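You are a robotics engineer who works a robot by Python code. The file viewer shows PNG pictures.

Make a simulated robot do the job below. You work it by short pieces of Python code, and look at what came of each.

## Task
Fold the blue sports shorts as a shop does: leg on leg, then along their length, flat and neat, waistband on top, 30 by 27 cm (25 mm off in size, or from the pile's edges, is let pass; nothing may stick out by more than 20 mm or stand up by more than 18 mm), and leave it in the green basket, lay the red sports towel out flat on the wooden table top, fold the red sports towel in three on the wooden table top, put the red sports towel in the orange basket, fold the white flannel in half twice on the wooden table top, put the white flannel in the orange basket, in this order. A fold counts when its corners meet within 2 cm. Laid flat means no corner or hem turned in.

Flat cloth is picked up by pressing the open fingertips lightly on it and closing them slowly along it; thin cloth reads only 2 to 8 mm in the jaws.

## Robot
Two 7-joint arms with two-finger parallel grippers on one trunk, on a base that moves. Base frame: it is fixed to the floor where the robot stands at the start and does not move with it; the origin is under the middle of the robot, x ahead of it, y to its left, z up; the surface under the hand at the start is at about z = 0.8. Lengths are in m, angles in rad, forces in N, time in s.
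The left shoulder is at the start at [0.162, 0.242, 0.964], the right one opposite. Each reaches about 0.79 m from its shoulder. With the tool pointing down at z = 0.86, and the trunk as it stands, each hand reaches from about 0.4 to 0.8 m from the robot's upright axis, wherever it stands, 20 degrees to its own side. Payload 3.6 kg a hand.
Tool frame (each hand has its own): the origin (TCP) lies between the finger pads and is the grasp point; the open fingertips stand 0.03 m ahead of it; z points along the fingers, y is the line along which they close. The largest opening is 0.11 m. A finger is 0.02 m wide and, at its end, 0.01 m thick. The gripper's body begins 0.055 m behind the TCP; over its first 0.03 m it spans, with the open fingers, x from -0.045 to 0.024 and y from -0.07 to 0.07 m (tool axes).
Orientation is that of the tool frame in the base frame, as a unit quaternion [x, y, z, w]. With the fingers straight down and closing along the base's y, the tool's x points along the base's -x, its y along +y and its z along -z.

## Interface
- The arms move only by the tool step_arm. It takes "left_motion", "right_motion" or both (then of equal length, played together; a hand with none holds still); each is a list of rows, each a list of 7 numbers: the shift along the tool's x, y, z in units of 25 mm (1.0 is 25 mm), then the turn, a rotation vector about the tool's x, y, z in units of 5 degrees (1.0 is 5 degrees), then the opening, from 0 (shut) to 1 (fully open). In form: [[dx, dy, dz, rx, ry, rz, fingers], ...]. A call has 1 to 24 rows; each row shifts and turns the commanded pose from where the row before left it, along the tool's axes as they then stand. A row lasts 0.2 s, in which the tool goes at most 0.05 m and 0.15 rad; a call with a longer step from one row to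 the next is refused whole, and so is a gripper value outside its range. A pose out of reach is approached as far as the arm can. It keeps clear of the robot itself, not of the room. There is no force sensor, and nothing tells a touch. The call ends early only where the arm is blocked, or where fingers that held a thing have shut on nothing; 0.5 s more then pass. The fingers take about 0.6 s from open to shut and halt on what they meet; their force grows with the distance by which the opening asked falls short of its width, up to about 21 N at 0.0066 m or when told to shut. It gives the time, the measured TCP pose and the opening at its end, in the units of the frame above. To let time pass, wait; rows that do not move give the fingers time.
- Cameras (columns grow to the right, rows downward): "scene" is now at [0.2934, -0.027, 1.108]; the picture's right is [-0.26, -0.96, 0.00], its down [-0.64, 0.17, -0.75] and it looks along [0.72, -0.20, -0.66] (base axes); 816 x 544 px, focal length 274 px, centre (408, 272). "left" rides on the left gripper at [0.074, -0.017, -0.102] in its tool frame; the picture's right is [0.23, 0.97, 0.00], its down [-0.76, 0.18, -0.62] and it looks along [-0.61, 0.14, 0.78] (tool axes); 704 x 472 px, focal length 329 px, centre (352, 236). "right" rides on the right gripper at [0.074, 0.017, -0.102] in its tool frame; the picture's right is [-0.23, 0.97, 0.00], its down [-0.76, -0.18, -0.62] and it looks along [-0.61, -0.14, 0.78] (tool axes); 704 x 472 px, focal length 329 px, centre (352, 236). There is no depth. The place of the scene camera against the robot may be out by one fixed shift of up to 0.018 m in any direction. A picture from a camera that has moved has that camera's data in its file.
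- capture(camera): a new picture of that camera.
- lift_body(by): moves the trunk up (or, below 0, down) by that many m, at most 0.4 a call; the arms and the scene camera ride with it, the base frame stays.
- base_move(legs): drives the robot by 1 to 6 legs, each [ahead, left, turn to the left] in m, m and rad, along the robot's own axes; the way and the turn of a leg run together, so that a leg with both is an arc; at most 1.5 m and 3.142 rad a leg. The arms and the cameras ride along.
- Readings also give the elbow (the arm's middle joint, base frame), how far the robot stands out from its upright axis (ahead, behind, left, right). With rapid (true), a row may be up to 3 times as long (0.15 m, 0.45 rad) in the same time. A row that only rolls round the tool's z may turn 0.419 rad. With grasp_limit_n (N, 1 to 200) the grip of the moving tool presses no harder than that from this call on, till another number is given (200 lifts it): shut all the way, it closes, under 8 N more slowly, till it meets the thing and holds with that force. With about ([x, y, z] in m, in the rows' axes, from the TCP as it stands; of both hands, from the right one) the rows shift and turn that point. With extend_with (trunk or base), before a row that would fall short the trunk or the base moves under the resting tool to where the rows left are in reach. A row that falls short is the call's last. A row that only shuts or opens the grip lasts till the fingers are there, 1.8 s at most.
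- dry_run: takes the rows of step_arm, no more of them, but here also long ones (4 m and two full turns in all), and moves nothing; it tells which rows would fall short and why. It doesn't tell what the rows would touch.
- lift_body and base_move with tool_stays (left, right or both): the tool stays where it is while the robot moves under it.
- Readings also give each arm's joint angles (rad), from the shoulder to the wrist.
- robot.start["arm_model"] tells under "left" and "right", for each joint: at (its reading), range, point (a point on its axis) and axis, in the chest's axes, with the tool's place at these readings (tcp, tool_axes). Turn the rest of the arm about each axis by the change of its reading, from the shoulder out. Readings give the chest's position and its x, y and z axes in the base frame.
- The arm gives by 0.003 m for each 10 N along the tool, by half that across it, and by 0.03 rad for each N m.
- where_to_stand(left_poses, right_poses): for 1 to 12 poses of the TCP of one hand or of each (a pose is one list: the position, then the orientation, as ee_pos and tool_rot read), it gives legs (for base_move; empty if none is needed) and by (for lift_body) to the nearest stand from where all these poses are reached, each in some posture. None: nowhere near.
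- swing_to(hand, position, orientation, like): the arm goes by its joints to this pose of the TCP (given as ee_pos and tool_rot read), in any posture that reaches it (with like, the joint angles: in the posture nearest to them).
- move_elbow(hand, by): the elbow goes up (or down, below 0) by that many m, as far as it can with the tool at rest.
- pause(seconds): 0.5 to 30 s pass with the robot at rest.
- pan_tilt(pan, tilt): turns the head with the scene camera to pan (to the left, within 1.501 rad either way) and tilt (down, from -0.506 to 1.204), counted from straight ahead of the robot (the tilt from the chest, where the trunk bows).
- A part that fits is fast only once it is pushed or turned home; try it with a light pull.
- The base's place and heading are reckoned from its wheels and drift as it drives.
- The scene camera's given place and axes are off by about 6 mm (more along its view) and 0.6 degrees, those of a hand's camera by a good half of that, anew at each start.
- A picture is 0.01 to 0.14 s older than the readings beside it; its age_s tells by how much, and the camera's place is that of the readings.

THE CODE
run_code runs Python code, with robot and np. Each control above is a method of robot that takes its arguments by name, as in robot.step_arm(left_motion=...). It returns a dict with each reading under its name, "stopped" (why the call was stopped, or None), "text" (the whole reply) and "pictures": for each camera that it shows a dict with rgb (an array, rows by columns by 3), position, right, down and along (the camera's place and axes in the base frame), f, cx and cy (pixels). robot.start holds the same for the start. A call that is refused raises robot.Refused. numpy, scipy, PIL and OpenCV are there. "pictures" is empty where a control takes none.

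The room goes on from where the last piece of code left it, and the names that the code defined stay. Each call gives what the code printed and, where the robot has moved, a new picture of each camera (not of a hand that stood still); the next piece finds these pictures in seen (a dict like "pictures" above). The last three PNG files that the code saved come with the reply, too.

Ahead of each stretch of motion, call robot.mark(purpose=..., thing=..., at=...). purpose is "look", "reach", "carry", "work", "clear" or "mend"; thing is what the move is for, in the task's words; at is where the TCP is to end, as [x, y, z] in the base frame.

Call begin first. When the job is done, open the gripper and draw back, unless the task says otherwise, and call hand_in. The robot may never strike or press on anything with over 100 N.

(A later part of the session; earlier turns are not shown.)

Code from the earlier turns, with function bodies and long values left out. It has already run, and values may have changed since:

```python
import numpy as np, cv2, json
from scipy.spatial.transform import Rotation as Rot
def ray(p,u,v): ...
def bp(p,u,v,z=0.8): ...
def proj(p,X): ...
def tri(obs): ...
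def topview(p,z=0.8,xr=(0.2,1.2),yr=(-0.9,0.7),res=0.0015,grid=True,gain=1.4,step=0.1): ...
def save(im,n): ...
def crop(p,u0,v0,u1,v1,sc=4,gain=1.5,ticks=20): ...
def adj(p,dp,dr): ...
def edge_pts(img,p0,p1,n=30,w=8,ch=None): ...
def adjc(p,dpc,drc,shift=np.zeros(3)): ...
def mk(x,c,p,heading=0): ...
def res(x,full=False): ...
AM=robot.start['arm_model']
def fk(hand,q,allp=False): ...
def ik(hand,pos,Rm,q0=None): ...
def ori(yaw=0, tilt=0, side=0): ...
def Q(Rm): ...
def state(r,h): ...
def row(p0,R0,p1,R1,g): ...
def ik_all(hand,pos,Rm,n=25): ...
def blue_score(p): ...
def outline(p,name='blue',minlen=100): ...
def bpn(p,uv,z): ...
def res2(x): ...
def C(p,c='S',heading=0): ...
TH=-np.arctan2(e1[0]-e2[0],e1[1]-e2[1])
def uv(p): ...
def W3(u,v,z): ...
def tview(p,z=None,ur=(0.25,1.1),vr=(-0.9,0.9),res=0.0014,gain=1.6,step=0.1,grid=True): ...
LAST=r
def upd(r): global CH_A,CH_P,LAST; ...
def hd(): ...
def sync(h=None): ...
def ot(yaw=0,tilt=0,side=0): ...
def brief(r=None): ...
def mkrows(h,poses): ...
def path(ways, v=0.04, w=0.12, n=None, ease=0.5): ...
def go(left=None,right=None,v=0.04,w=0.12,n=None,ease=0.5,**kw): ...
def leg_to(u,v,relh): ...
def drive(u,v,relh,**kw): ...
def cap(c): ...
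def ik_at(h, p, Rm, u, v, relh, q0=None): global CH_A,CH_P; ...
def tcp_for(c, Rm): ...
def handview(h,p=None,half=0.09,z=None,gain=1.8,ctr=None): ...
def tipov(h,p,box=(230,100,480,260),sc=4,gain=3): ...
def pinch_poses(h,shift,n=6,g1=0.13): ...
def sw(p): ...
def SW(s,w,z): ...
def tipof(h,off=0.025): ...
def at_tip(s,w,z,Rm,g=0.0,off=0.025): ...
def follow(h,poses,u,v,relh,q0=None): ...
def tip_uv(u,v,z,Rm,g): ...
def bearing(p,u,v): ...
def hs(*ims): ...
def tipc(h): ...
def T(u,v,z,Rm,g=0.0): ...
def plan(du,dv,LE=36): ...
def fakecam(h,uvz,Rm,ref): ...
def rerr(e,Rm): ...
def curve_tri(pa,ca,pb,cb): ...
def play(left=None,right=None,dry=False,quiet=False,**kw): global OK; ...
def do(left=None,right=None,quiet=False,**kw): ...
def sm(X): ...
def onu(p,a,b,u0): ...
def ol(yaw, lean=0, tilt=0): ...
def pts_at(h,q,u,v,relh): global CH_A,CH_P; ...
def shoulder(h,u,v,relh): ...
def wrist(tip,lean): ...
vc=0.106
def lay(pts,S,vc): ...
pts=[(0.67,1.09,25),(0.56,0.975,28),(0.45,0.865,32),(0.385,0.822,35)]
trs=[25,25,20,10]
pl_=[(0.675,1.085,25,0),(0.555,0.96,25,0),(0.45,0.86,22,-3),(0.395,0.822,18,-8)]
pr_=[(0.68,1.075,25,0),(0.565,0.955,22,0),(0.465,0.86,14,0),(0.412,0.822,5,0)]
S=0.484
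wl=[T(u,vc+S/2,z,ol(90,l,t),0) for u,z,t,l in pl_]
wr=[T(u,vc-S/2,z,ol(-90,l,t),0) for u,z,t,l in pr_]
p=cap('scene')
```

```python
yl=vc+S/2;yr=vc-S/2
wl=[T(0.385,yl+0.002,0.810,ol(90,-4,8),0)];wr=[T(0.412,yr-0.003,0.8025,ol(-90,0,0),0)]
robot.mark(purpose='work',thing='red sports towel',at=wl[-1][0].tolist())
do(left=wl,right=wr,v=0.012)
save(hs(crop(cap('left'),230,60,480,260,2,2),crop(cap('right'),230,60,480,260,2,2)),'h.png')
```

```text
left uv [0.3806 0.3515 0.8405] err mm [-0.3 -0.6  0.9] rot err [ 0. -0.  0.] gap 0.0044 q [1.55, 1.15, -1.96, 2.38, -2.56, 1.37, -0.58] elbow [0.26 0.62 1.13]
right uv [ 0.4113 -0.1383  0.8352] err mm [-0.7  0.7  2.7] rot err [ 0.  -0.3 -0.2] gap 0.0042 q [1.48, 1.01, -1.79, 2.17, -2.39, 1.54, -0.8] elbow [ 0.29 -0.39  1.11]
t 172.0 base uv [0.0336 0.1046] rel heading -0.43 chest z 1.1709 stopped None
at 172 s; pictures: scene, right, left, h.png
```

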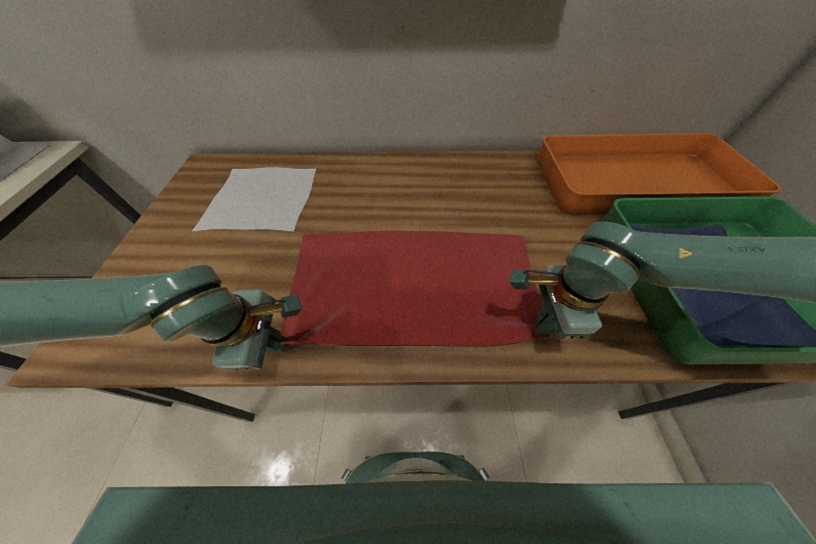

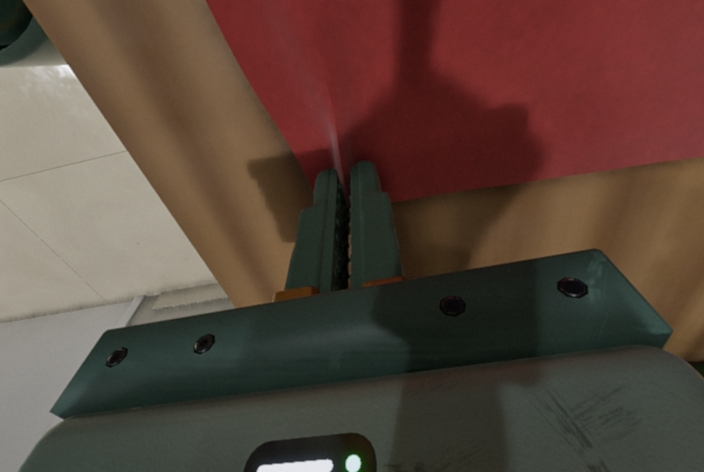

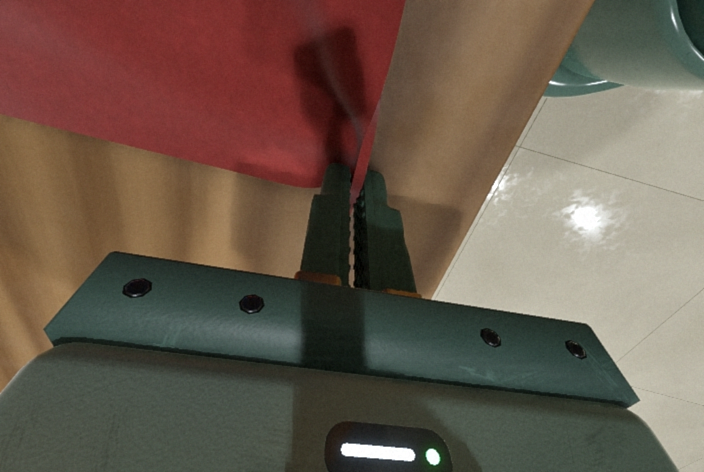

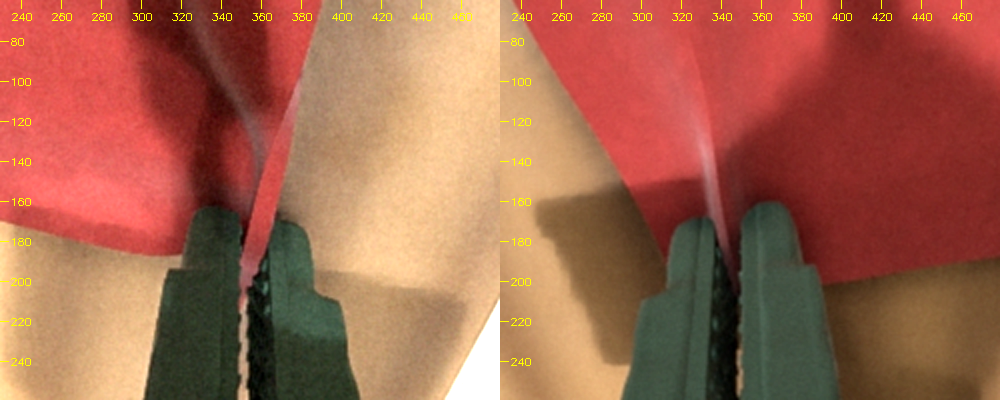

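```python
n=7
pr_=[T(0.412-0.012*i/n,yr-0.003,0.803,ol(-90,0,0),0.12+0.26*i/n) for i in range(1,n+1)]
pl_=[T(0.385-0.028*(i/n)**1.5,yl+0.002,0.810-0.002*i/n,ol(90,-4*(1-i/n),8*(1-min(1,1.5*i/n))),0.12+0.22*i/n) for i in range(1,n+1)]
robot.mark(purpose='work',thing='red sports towel',at=pr_[-1][0].tolist())
play(left=pl_,right=pr_)
save(hs(crop(cap('left'),230,60,480,260,2,2),crop(cap('right'),230,60,480,260,2,2)),'h.png')
```

```text
left uv [0.3571 0.3498 0.8383] err mm [ 0.1 -0.2  0.3] rot err [-0.2 -0.1  0.2] gap 0.0376 q [1.57, 1.09, -1.97, 2.37, -2.47, 1.49, -0.62] elbow [0.28 0.61 1.13]
right uv [ 0.3994 -0.1389  0.8341] err mm [-0.6  0.1  1.1] rot err [-0.2  0.  -0.2] gap 0.0418 q [1.47, 1.03, -1.8, 2.21, -2.42, 1.55, -0.78] elbow [ 0.29 -0.39  1.11]
t 174.0 base uv [0.0336 0.1046] rel heading -0.55 chest z 1.1707 stopped None
at 174 s; pictures: scene, right, left, h.png
```

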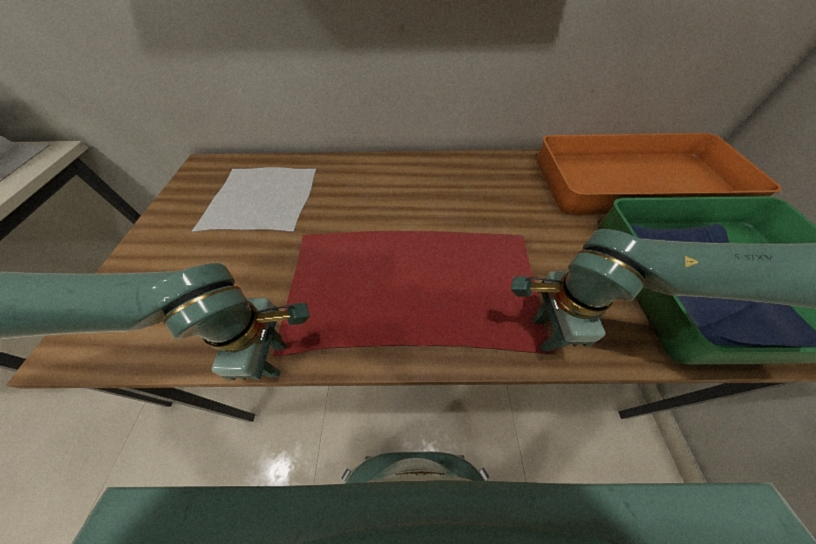

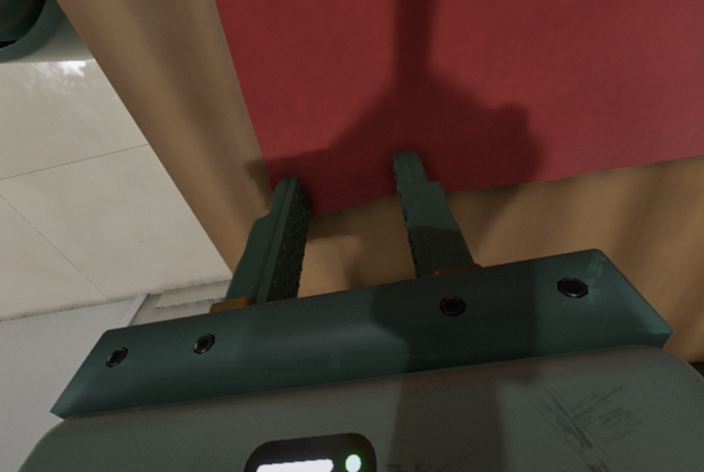

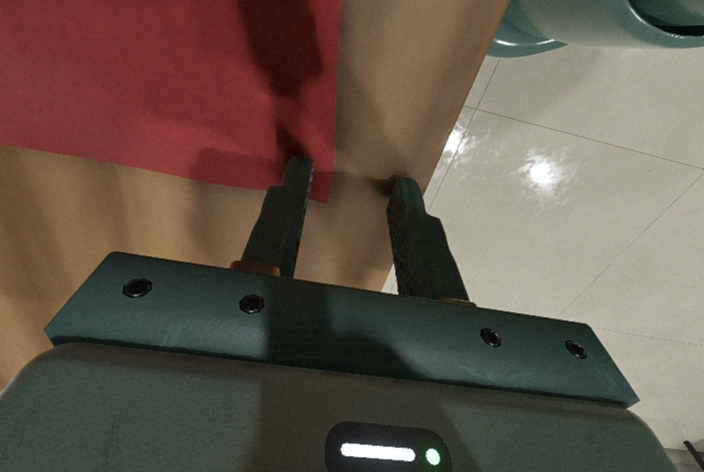

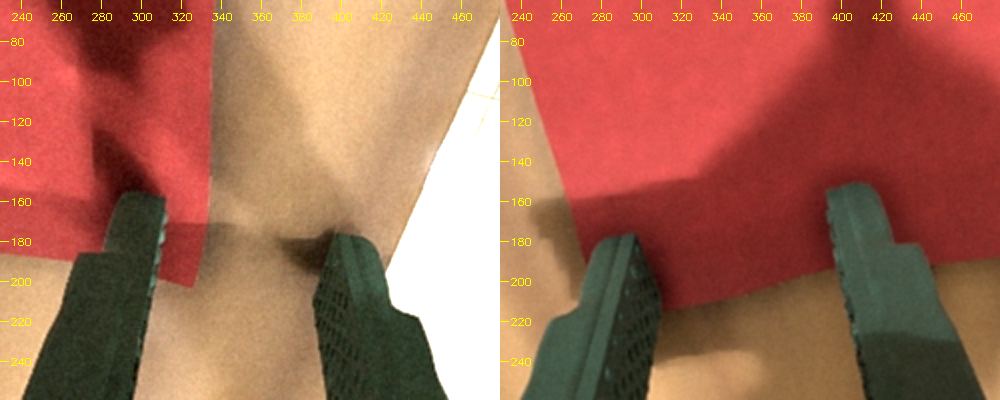

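```python
p=cap('scene');save(tview(p,0.803,(0.28,0.80),(-0.3,0.5),res=0.0009,step=0.05),'s.png')
def relp(poses,u,v,relh):
    b=LAST['robot x, y, heading'];Rz=Rot.from_euler('z',b[2]-(TH+np.radians(relh))).as_matrix()
    return [(Rz@(P-W3(u,v,0))+np.array([b[0],b[1],0]),Rz@Rm,g) for P,Rm,g in poses]
def drytest(L,R):
    r=robot.dry_run(left_motion=mkrows('left',L),right_motion=mkrows('right',R));return r['text']
def F(u,v,z,yaw,lean,g=0,tilt=0): return tip_uv(u,v,z,ol(yaw,lean,tilt),g)
un,uf=0.405,0.615
for ub,vb0,vb1 in((0.10,-0.02,0.27),(0.12,-0.02,0.27),(0.14,-0.02,0.27)):
    L=relp([F(un,-0.10,0.92,90,15,.4),F(un-0.02,-0.147,0.85,90,30,.4),F(un-0.02,-0.147,0.803,90,30,.4),F(un,-0.147,0.803,90,30),F(un,-0.115,0.90,90,0)],ub,vb0,0)+relp([F(un,0.195,0.86,90,-35),F(un,0.21,0.82,90,-60),F(un,0.24,0.86,90,-45,.3)],ub,vb1,0)
    R=relp([F(uf,-0.14,0.92,-90,25,.4),F(uf+0.01,-0.155,0.85,-90,45,.4),F(uf+0.01,-0.155,0.803,-90,45,.4),F(uf,-0.155,0.803,-90,45),F(uf,-0.12,0.90,-90,0)],ub,vb0,0)+relp([F(uf,0.195,0.86,-90,-25),F(uf,0.21,0.82,-90,-48),F(uf,0.22,0.86,-90,-40,.3)],ub,vb1,0)
    print(ub,drytest(L,R))
    if ub==0.12:
        b=uv(LAST['robot x, y, heading'][:2]);rh=np.degrees(LAST['robot x, y, heading'][2]-TH)
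        fl=follow('left',L,b[0],b[1],rh);fr=follow('right',R,b[0],b[1],rh)
        for x,y in zip(fl,fr): print(x,y)
```

```text
0.1 left hand would fall short: row 2, 3, 4, 5 (row 2: joint 2 at its end (1 is at the shoulder); short by 0.036 m and 0.105 rad; another posture of the arm reaches the last pose; with extend_with the robot looks for a place from which the rows are in reach)
0.12 left hand would fall short: row 2, 3, 4, 5 (row 2: joint 2 at its end (1 is at the shoulder); short by 0.037 m and 0.105 rad; another posture of the arm reaches the last pose; with extend_with the robot looks for a place from which the rows are in reach)
([1.76, -0.23, -1.69, 1.77, -2.17, 2.08, -0.28], 0.0, 0.0, [0.41, 0.25, 1.17]) ([1.51, 0.76, -1.42, 1.79, -1.91, 1.47, -1.01], 0.0, 0.0, [0.35, -0.33, 1.12])
([1.34, -0.4, -1.67, 1.45, -2.86, 2.62, -0.75], 22.6, 6.1, [0.37, 0.2, 1.06]) ([1.18, 0.85, -1.27, 1.62, -1.57, 1.16, -1.39], 0.0, 0.0, [0.31, -0.35, 1.06])
([1.24, -0.4, -1.73, 1.37, -2.86, 2.49, -0.7], 21.6, 6.1, [0.35, 0.2, 1.03]) ([1.1, 0.8, -1.29, 1.53, -1.56, 1.1, -1.47], 0.0, 0.0, [0.3, -0.34, 1.03])
([1.26, -0.4, -1.72, 1.32, -2.86, 2.48, -0.75], 20.6, 5.8, [0.36, 0.2, 1.04]) ([1.09, 0.83, -1.29, 1.57, -1.57, 1.08, -1.45], 0.0, 0.0, [0.3, -0.35, 1.04])
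([1.29, -0.13, -1.42, 1.89, -2.86, 2.41, -0.57], 0.0, 0.0, [0.39, 0.28, 1.04]) ([1.72, 0.48, -1.71, 1.69, -2.12, 1.72, -0.88], 0.0, 0.0, [0.4, -0.26, 1.16])
([0.82, 0.3, -1.23, 2.25, -2.86, 1.73, -0.5], 0.0, 0.0, [0.31, 0.41, 0.93]) ([1.78, 0.09, -1.98, 1.4, -2.21, 1.96, -0.9], 0.0, 0.0, [0.42, -0.14, 1.17])
([0.39, 0.54, -1.01, 2.18, -2.43, 1.0, -0.82], 0.0, 0.0, [0.19, 0.48, 0.9]) ([1.64, -0.35, -2.31, 0.86, -2.26, 2.2, -1.17], 0.0, 0.0, [0.39, -0.01, 1.12])
([0.64, 0.54, -1.08, 2.36, -2.68, 1.44, -0.59], 0.0, 0.0, [0.25, 0.48, 0.92]) ([1.77, -0.22, -2.15, 1.08, -2.23, 2.17, -1.08], 0.0, 0.0, [0.41, -0.05, 1.16])
0.14 left hand would fall short: row 2, 3, 4, 5 (row 2: joint 2 at its end (1 is at the shoulder); short by 0.045 m and 0.122 rad; another posture of the arm reaches the last pose; with extend_with the robot looks for a place from which the rows are in reach)
at 174 s; pictures: scene, s.png
```

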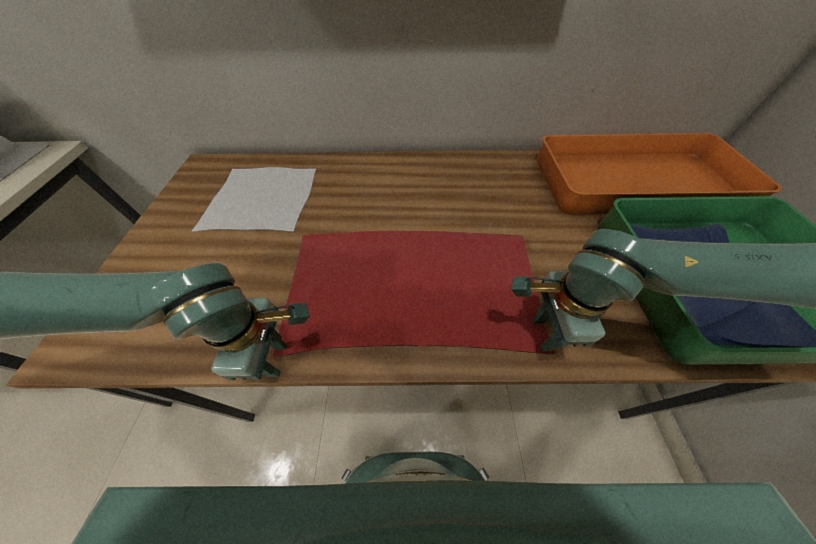

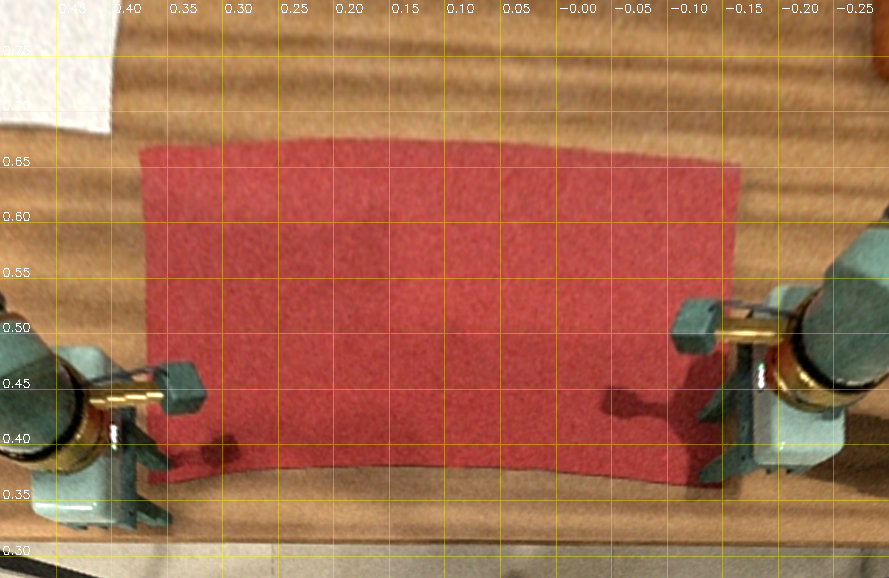

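```python
QN={'left':np.array([1.6,0.3,-1.8,1.8,-2.1,1.7,-1.0]),'right':np.array([1.6,0.4,-1.8,1.5,-2.1,1.7,-1.0])}
def maxlean(h,u_,a,yaw,sgn,ub,relh,z,lim,tilt=0):
    q=QN[h];best=None;lo,hi=np.array(AM[h]['range']).T
    for l in range(-10,lim+1,10):
        P,Rm,_=F(u_,a,z,yaw,sgn*l,0,tilt)
        q,e,er,el=ik_at(h,P,Rm,ub,0,relh,q)
        if e>0.5 or er>0.3 or (np.minimum(q-lo,hi-q)<0.04).any() or q[3]<0.45:
            if l>0: break
        else: best=l
    return best
import time;t0=time.time()
for relh in(0,15):
  for ub in(0.06,0.10,0.14):
    print('relh',relh,'ub',ub)
    for a in(-0.12,-0.08,-0.04,0.0,0.04,0.08):
        print('  ',a,'start L/R',maxlean('left',0.39,a,90,1,ub,relh,0.803,50),maxlean('right',0.625,a,-90,1,ub,relh,0.803,50),'end L/R',maxlean('left',0.42,a,90,-1,ub,relh,0.825,70),maxlean('right',0.63,a,-90,-1,ub,relh,0.825,70))
print(time.time()-t0)
```

```text
relh 0 ub 0.06
   -0.12 start L/R 10 50 end L/R 70 40
   -0.08 start L/R 20 50 end L/R 70 40
   -0.04 start L/R 30 50 end L/R 70 30
   0.0 start L/R 40 50 end L/R 70 20
   0.04 start L/R 50 50 end L/R 70 10
   0.08 start L/R 50 50 end L/R 70 -10
relh 0 ub 0.1
   -0.12 start L/R 10 50 end L/R 70 50
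   -0.08 start L/R 20 50 end L/R 70 40
   -0.04 start L/R 30 50 end L/R 70 40
   0.0 start L/R 40 50 end L/R 70 30
   0.04 start L/R 50 50 end L/R 70 20
   0.08 start L/R 50 50 end L/R 70 10
relh 0 ub 0.14
   -0.12 start L/R 10 50 end L/R 70 60
   -0.08 start L/R 20 50 end L/R 70 50
   -0.04 start L/R 20 50 end L/R 70 40
   0.0 start L/R 30 50 end L/R 70 30
   0.04 start L/R 40 50 end L/R 70 20
   0.08 start L/R 50 50 end L/R 70 10
relh 15 ub 0.06
   -0.12 start L/R -10 50 end L/R 70 60
   -0.08 start L/R 0 50 end L/R None 60
   -0.04 start L/R 10 50 end L/R 70 50
   0.0 start L/R 20 50 end L/R 70 40
   0.04 start L/R 30 50 end L/R 70 30
   0.08 start L/R 30 50 end L/R 70 20
relh 15 ub 0.1
   -0.12 start L/R -10 50 end L/R None 60
   -0.08 start L/R 0 50 end L/R 70 60
   -0.04 start L/R 10 50 end L/R 70 60
   0.0 start L/R 20 50 end L/R 70 50
   0.04 start L/R 30 50 end L/R 70 40
   0.08 start L/R 30 50 end L/R 70 30
relh 15 ub 0.14
   -0.12 start L/R -10 50 end L/R None 70
   -0.08 start L/R 0 50 end L/R 70 60
   -0.04 start L/R 10 50 end L/R 70 60
   0.0 start L/R 20 50 end L/R 70 60
   0.04 start L/R 20 50 end L/R 70 50
   0.08 start L/R 30 50 end L/R 70 40
108.96607756614685
at 174 s; pictures: none, as the robot has not moved
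```

```python
B0=(0.10,-0.075)
gN=np.array([0.394,-0.143]);gF=np.array([0.620,-0.155])
G=0.35
preL=F(gN[0],gN[1]-0.015,0.88,90,22,G);preR=F(gF[0],gF[1]-0.02,0.89,-90,32,G)
pL,pR=relp([preL,preR],B0[0],B0[1],0)
cl=tipc('left');cr=tipc('right')
wl=[T(cl[0],cl[1]-0.003,0.85,ol(90),G),pL];wr=[T(cr[0]+0.005,cr[1],0.85,ol(-90),G),pR]
robot.mark(purpose='clear',thing='red sports towel',at=pR[0].tolist())
do(left=wl,right=wr,v=0.035)
p=cap('scene');save(tview(p,0.803,(0.28,0.80),(-0.3,0.5),res=0.0009,step=0.05),'s.png')
```

```text
left uv [0.3278 0.0152 0.9114] err mm [ 1.  -1.6 -0.2] rot err [-0.1 -0.1 -0.1] gap 0.0376 q [1.71, -0.33, -1.81, 1.59, -2.18, 2.1, -0.37] elbow [0.4  0.22 1.15]
right uv [ 0.5522 -0.0084  0.9207] err mm [-0.4 -0.6 -0. ] rot err [-0.2  0.   0. ] gap 0.0388 q [1.45, 0.71, -1.44, 1.65, -1.79, 1.3, -1.09] elbow [ 0.35 -0.32  1.1 ]
t 177.7 base uv [0.0336 0.1046] rel heading -0.55 chest z 1.1707 stopped None
at 178 s; pictures: scene, right, left, s.png
```

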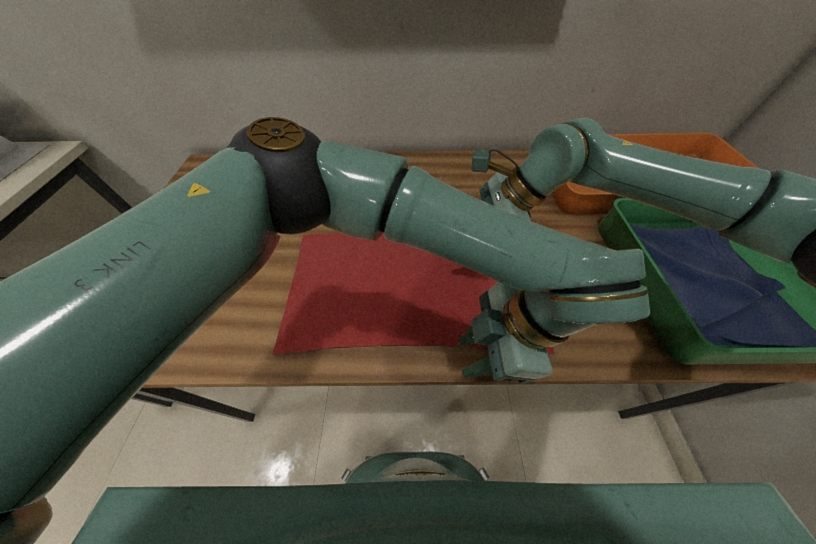

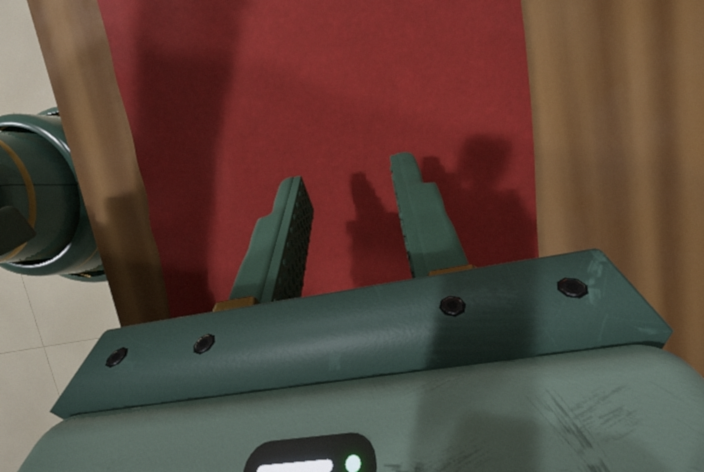

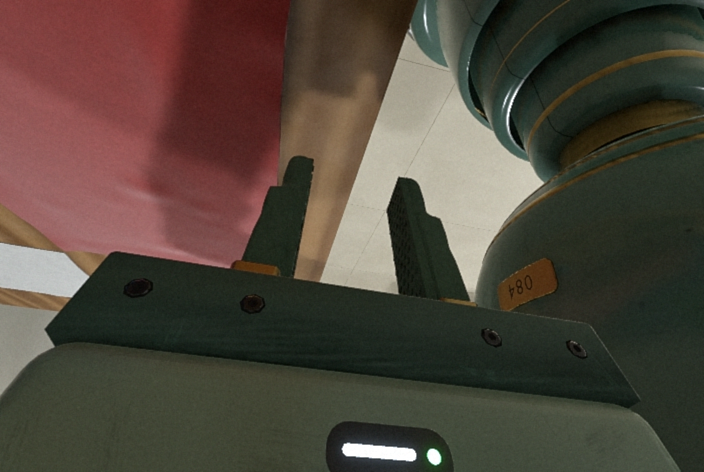

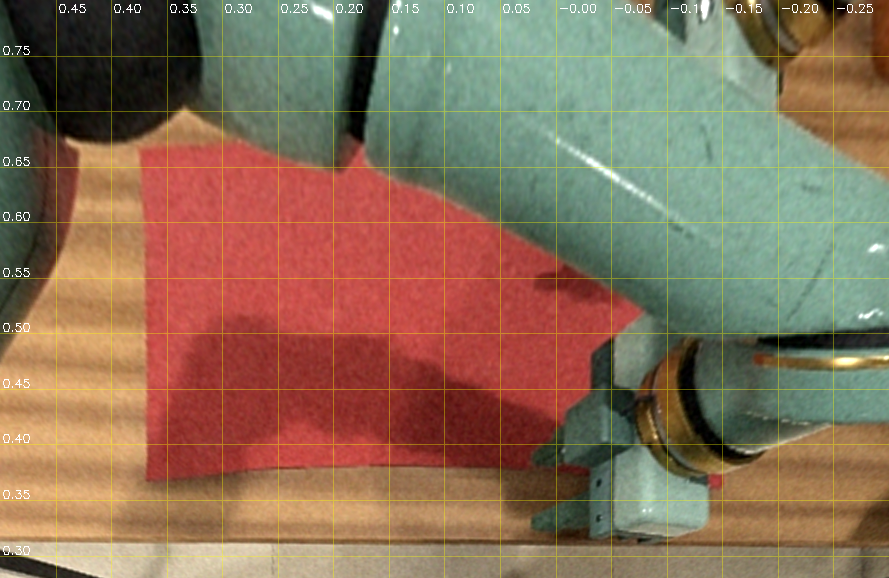

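```python
robot.mark(purpose='reach',thing='red sports towel',at=F(gF[0],gF[1],0.802,-90,38,G)[0].tolist())
drive(B0[0]+0.002,B0[1]-0.004,0)
pl=cap('left');pr=cap('right');p=cap('scene')
def hv2(h,pic,half=0.07,z=0.803,ctr=None,gain=2.0):
    tp,Rm=state(LAST,h);c=uv(tp+Rm[:,2]*0.03) if ctr is None else ctr
    return handview(h,pic,half,z,gain,ctr=c)
save(hs(hv2('left',pl),hv2('right',pr)),'h.png')
```

```text
left uv [ 0.397  -0.1624  0.9118] err mm [0. 0. 0.] rot err [0. 0. 0.] gap 0.0376 q [1.71, -0.33, -1.81, 1.59, -2.18, 2.1, -0.37] elbow [0.47 0.04 1.16]
right uv [ 0.6218 -0.1845  0.9206] err mm [0. 0. 0.] rot err [0. 0. 0.] gap 0.0388 q [1.44, 0.71, -1.43, 1.65, -1.79, 1.29, -1.1] elbow [ 0.43 -0.5   1.1 ]
t 179.8 base uv [ 0.1051 -0.073 ] rel heading -0.26 chest z 1.1707 stopped None
at 180 s; pictures: scene, right, left, h.png
```

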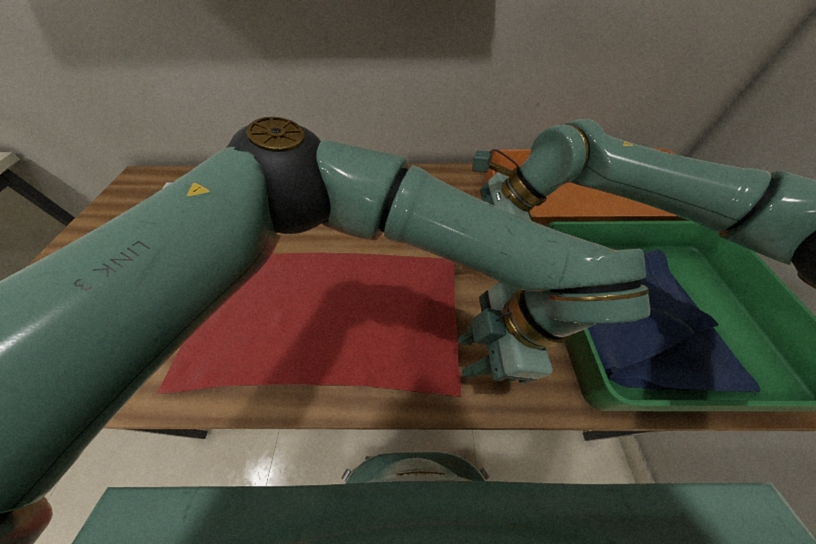

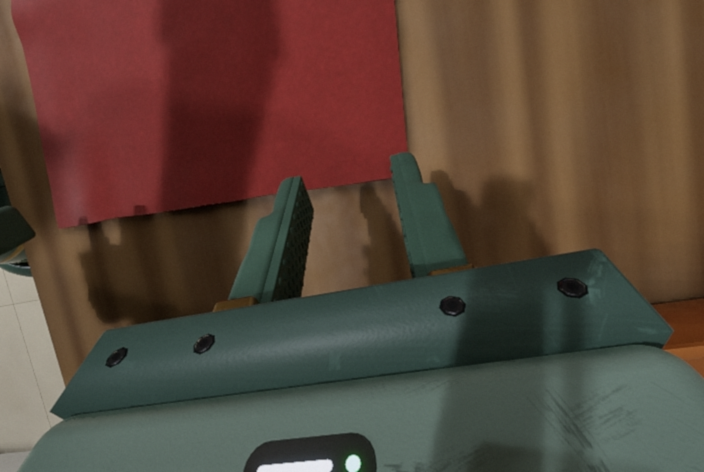

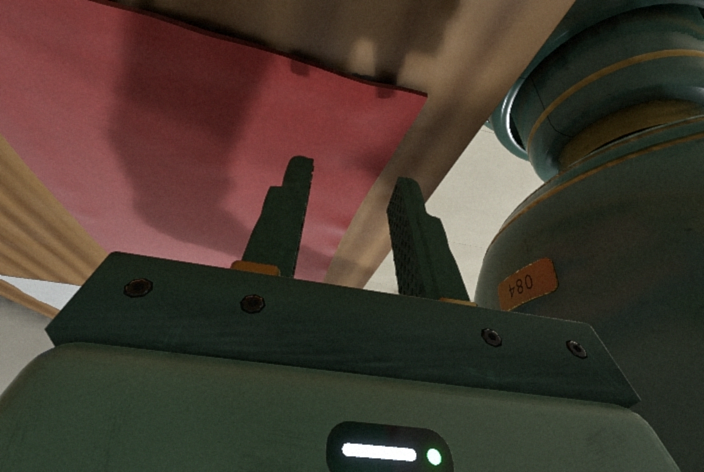

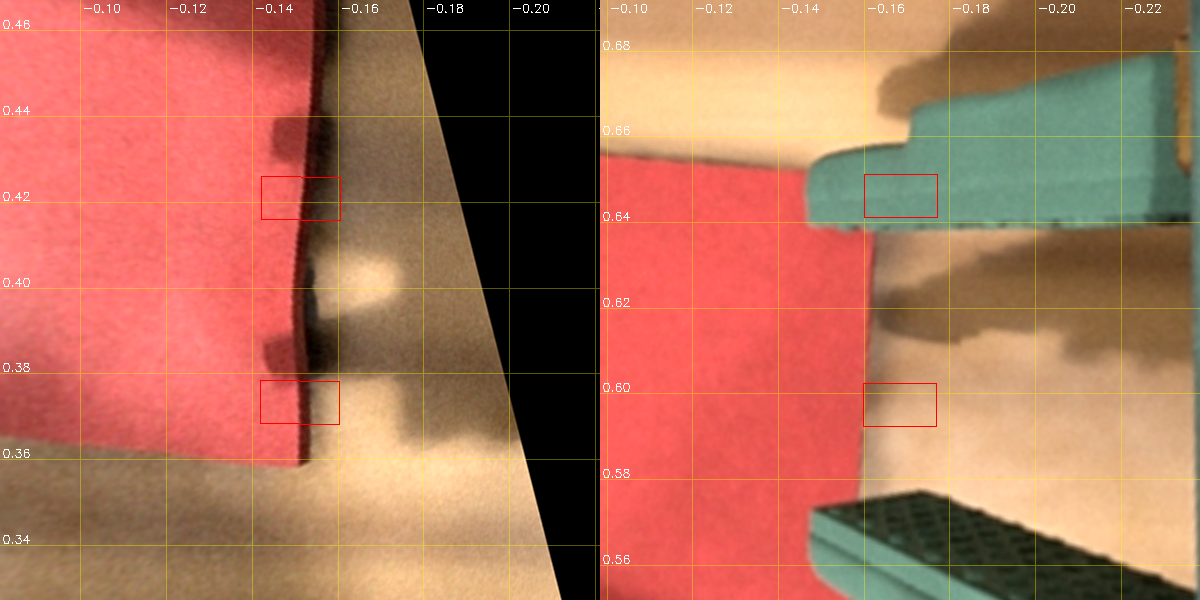

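```python
save(tview(p,0.803,(0.28,0.80),(-0.3,0.5),res=0.0009,step=0.05),'s.png')
print(uv(bp(pr,58,227,0.803)).round(4))
gN=np.array([0.3905,-0.1435]);gF=np.array([0.618,-0.154])
lN,lF=24,38
wl=[F(gN[0],gN[1]-0.002,0.825,90,lN,G),F(gN[0],gN[1],0.8015,90,lN,G)];wr=[F(gF[0],gF[1]-0.003,0.825,-90,lF,G),F(gF[0],gF[1],0.8015,-90,lF,G)]
do(left=wl,right=wr,v=0.018)
pl=cap('left');pr=cap('right')
save(hs(crop(pl,230,60,480,260,2,2),crop(pr,230,60,480,260,2,2)),'h.png')
```

```text
[ 0.3608 -0.1473  0.803 ]
left uv [ 0.3904 -0.147   0.8365] err mm [-0.1 -0.4  3.5] rot err [-0.  -0.2 -0. ] gap 0.0376 q [1.57, -0.34, -1.96, 1.54, -2.24, 1.99, -0.31] elbow [0.46 0.04 1.11]
right uv [ 0.6178 -0.1649  0.8328] err mm [-0.2 -0.3  1.5] rot err [ 0.1 -0.2  0.2] gap 0.0388 q [1.23, 0.64, -1.41, 1.51, -1.74, 1.08, -1.21] elbow [ 0.42 -0.48  1.04]
t 181.3 base uv [ 0.105  -0.0728] rel heading -0.26 chest z 1.1712 stopped None
at 181 s; pictures: scene, right, left, s.png, h.png
```

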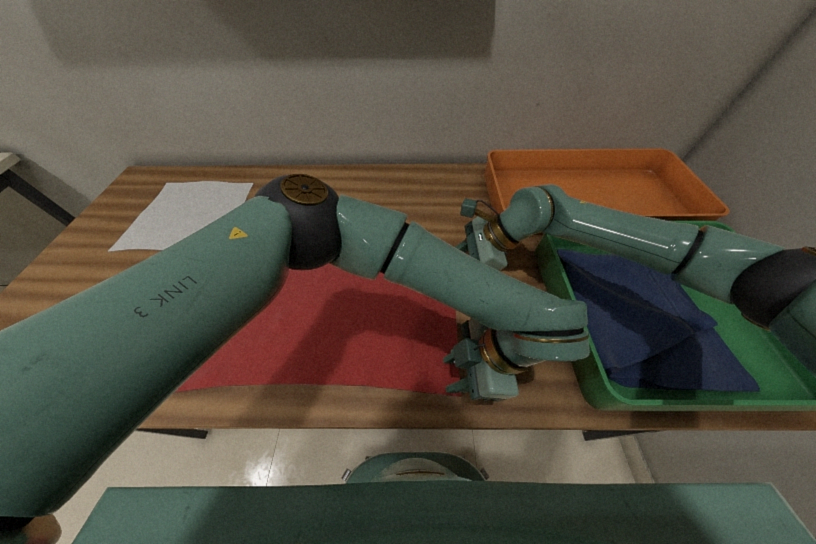

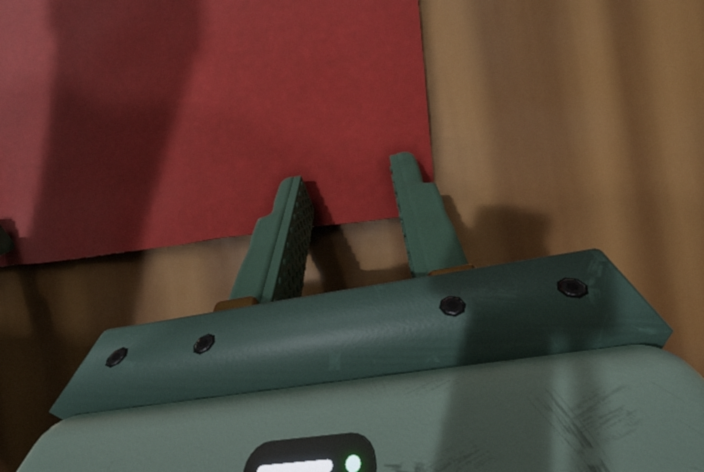

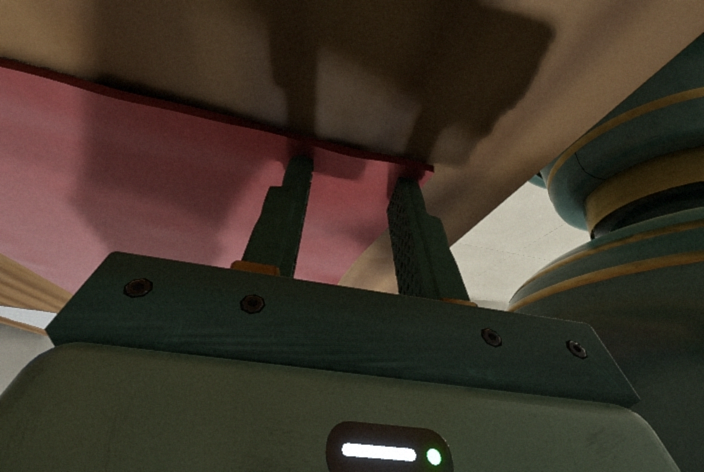

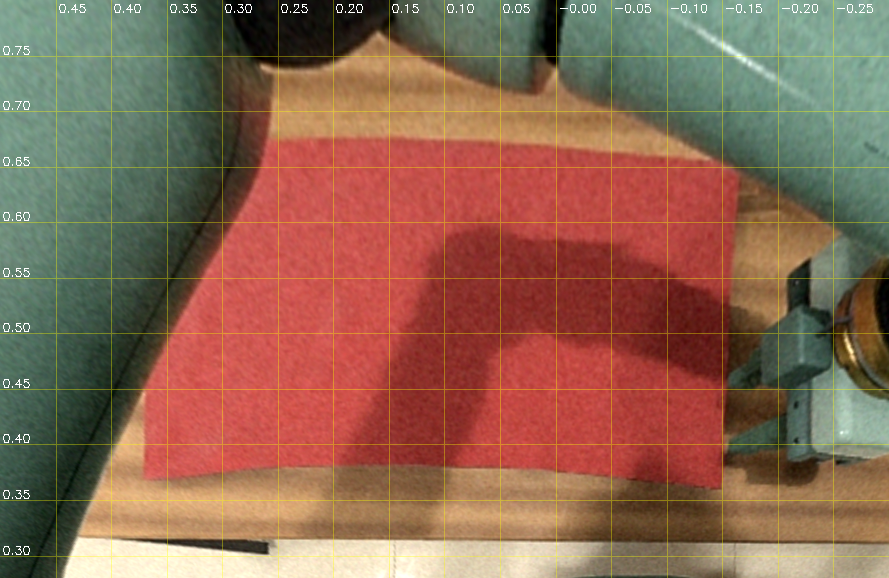

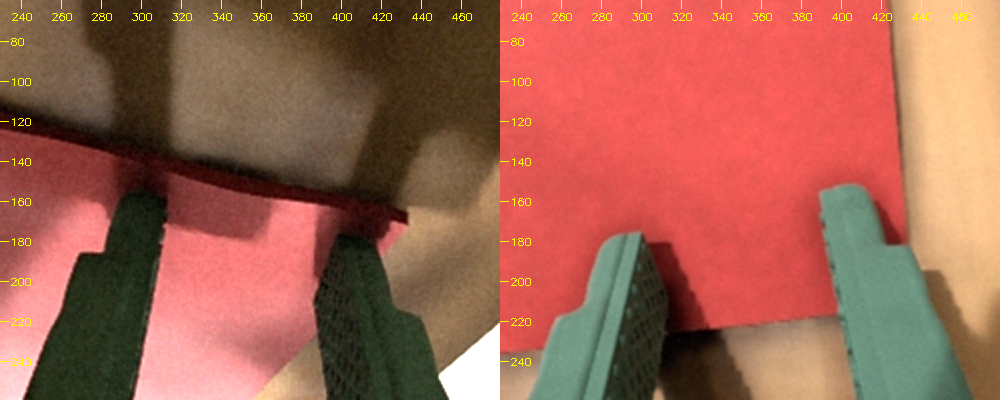

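```python
pl_=pinch_poses('left',W3(0.016,0,0),n=6)
pr_=[(P+np.array([0,0,-0.0012]),Rm,g) for P,Rm,g in pinch_poses('right',W3(-0.016,0,0),n=6)]
play(left=pl_,right=pr_,dry=True)
if OK: play(left=pl_,right=pr_)
pl=cap('left');pr=cap('right')
save(hs(crop(pl,230,60,480,260,2,2),crop(pr,230,60,480,260,2,2)),'h.png')
```

```text
left uv [ 0.4047 -0.1473  0.8365] err mm [-1.8 -0.7  3.5] rot err [ 0.   0.  -0.3] gap 0.0056 q [1.58, -0.33, -1.96, 1.5, -2.23, 1.98, -0.36] elbow [0.46 0.04 1.11]
right uv [ 0.6023 -0.1645  0.8327] err mm [0.3 0.  2.6] rot err [ 0.  -0.5  0.1] gap 0.0042 q [1.21, 0.68, -1.42, 1.59, -1.77, 1.06, -1.15] elbow [ 0.41 -0.49  1.04]
t 183.2 base uv [ 0.105  -0.0728] rel heading -0.26 chest z 1.1709 stopped None
at 183 s; pictures: scene, right, left, h.png
```

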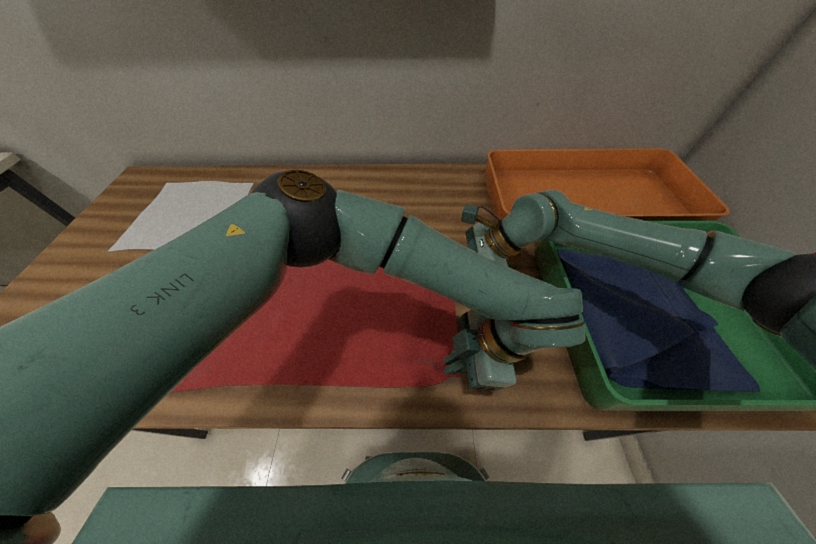

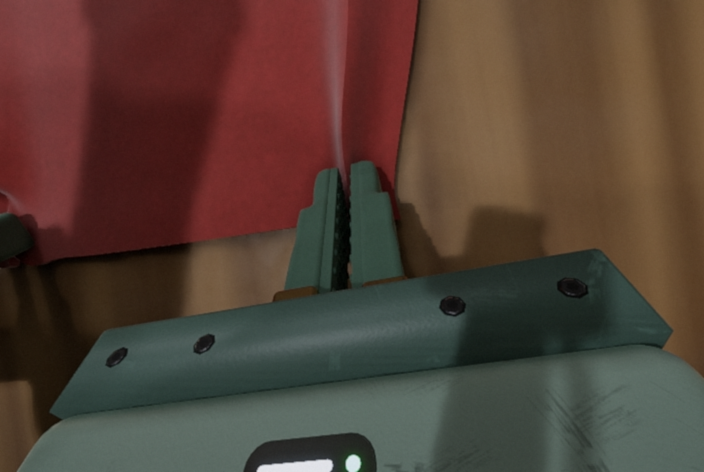

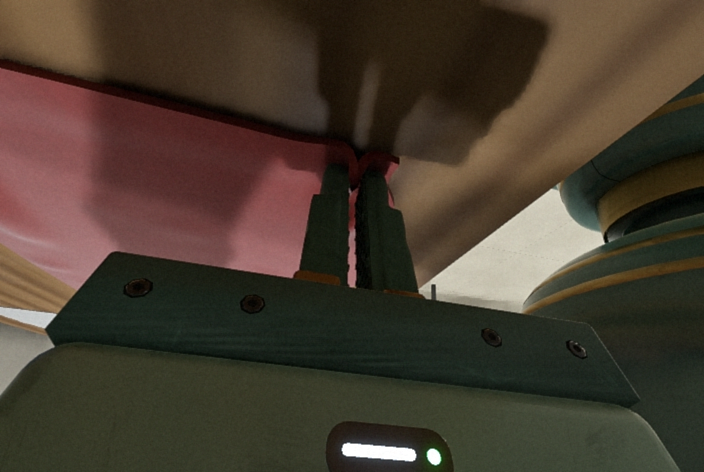

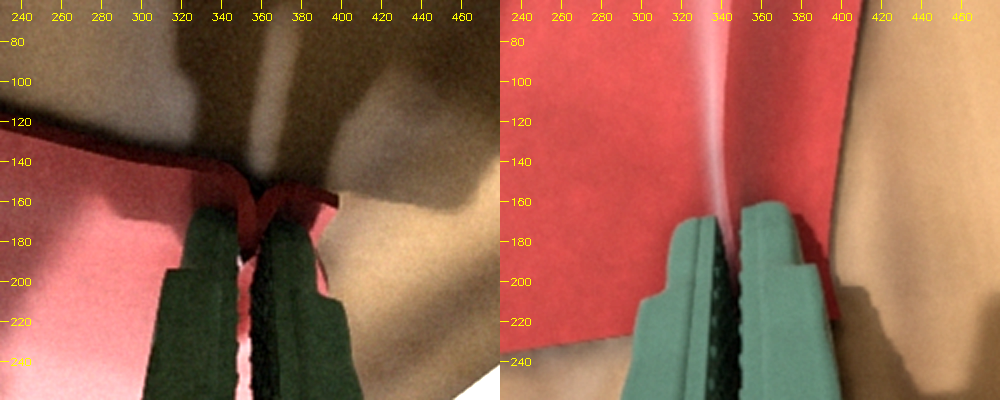

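```python
uN,uF=0.4055,0.602
def Tl(u,v,z,yaw,lean,g=0,tilt=0): return T(u,v,z,ol(yaw,lean,tilt),g)
print(tipc('left'),tipc('right'))
wl=[Tl(uN,-0.131,0.835,90,12),Tl(uN,-0.098,0.905,90,-18)];wr=[Tl(uF,-0.139,0.838,-90,25),Tl(uF,-0.106,0.905,-90,-8)]
robot.mark(purpose='work',thing='red sports towel',at=W3(uF+0.024,0.17,0.85).tolist())
do(left=wl,right=wr,v=0.025)
p=cap('scene');save(crop(p,150,180,620,440,2,1.6),'s.png')
```

```text
[ 0.4065     -0.13436455  0.80556737] [ 0.602      -0.14611989  0.80645661]
left uv [ 0.4047 -0.0889  0.9339] err mm [-0.8 -0.2  0.4] rot err [ 0.3 -0.6  0.2] gap 0.0052 q [1.51, 0.36, -1.58, 2.28, -2.39, 1.62, -0.12] elbow [0.48 0.25 1.1 ]
right uv [ 0.6024 -0.1021  0.935 ] err mm [ 0.4 -0.3  0.3] rot err [ 0.  0. -0.] gap 0.0042 q [1.8, 0.16, -1.8, 1.45, -2.08, 1.8, -0.85] elbow [ 0.49 -0.34  1.18]
t 185.3 base uv [ 0.105  -0.0728] rel heading -0.26 chest z 1.1713 stopped None
at 185 s; pictures: scene, right, left, s.png
```

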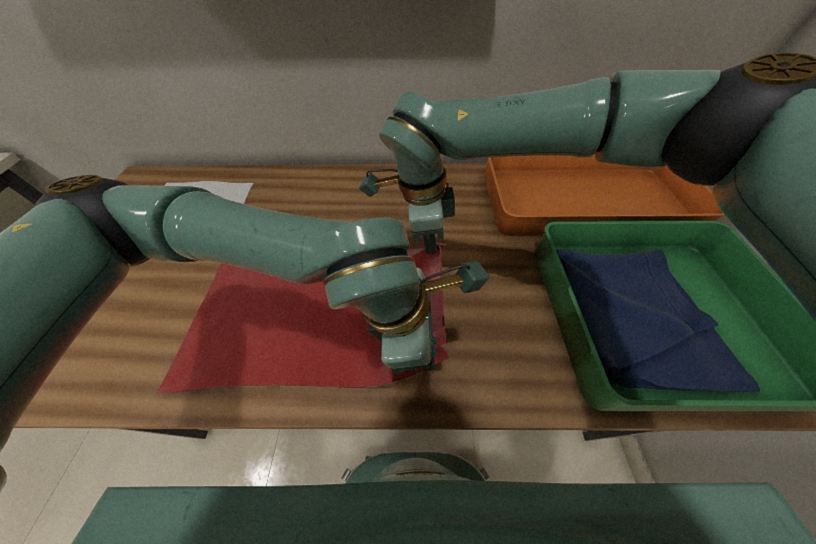

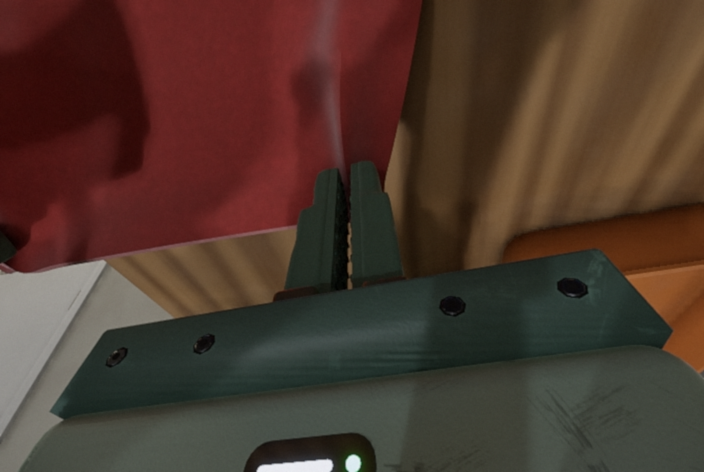

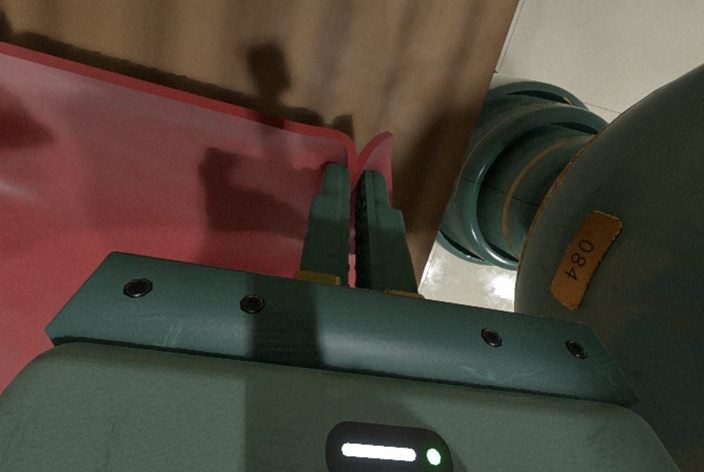

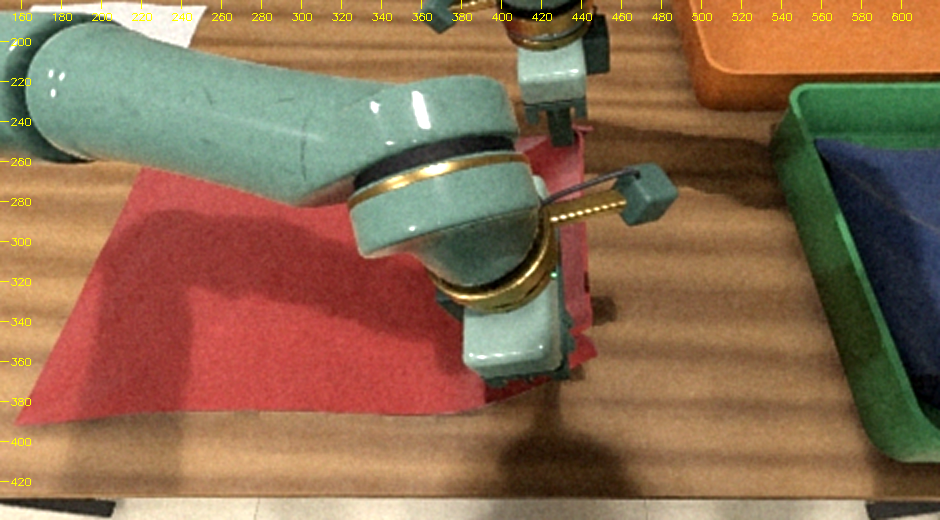

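```python
drive(0.105+0.022,-0.073+0.232,0)
p=cap('scene');save(crop(p,200,180,670,440,2,1.6),'s.png')
```

```text
left uv [0.4262 0.1389 0.9336] err mm [0. 0. 0.] rot err [0. 0. 0.] gap 0.0052 q [1.5, 0.36, -1.58, 2.29, -2.39, 1.62, -0.12] elbow [0.49 0.48 1.1 ]
right uv [0.6239 0.127  0.9345] err mm [0. 0. 0.] rot err [0. 0. 0.] gap 0.0042 q [1.8, 0.16, -1.8, 1.45, -2.08, 1.8, -0.85] elbow [ 0.52 -0.11  1.18]
t 187.4 base uv [0.1213 0.1493] rel heading 0.31 chest z 1.1715 stopped None
at 188 s; pictures: scene, right, left, s.png
```

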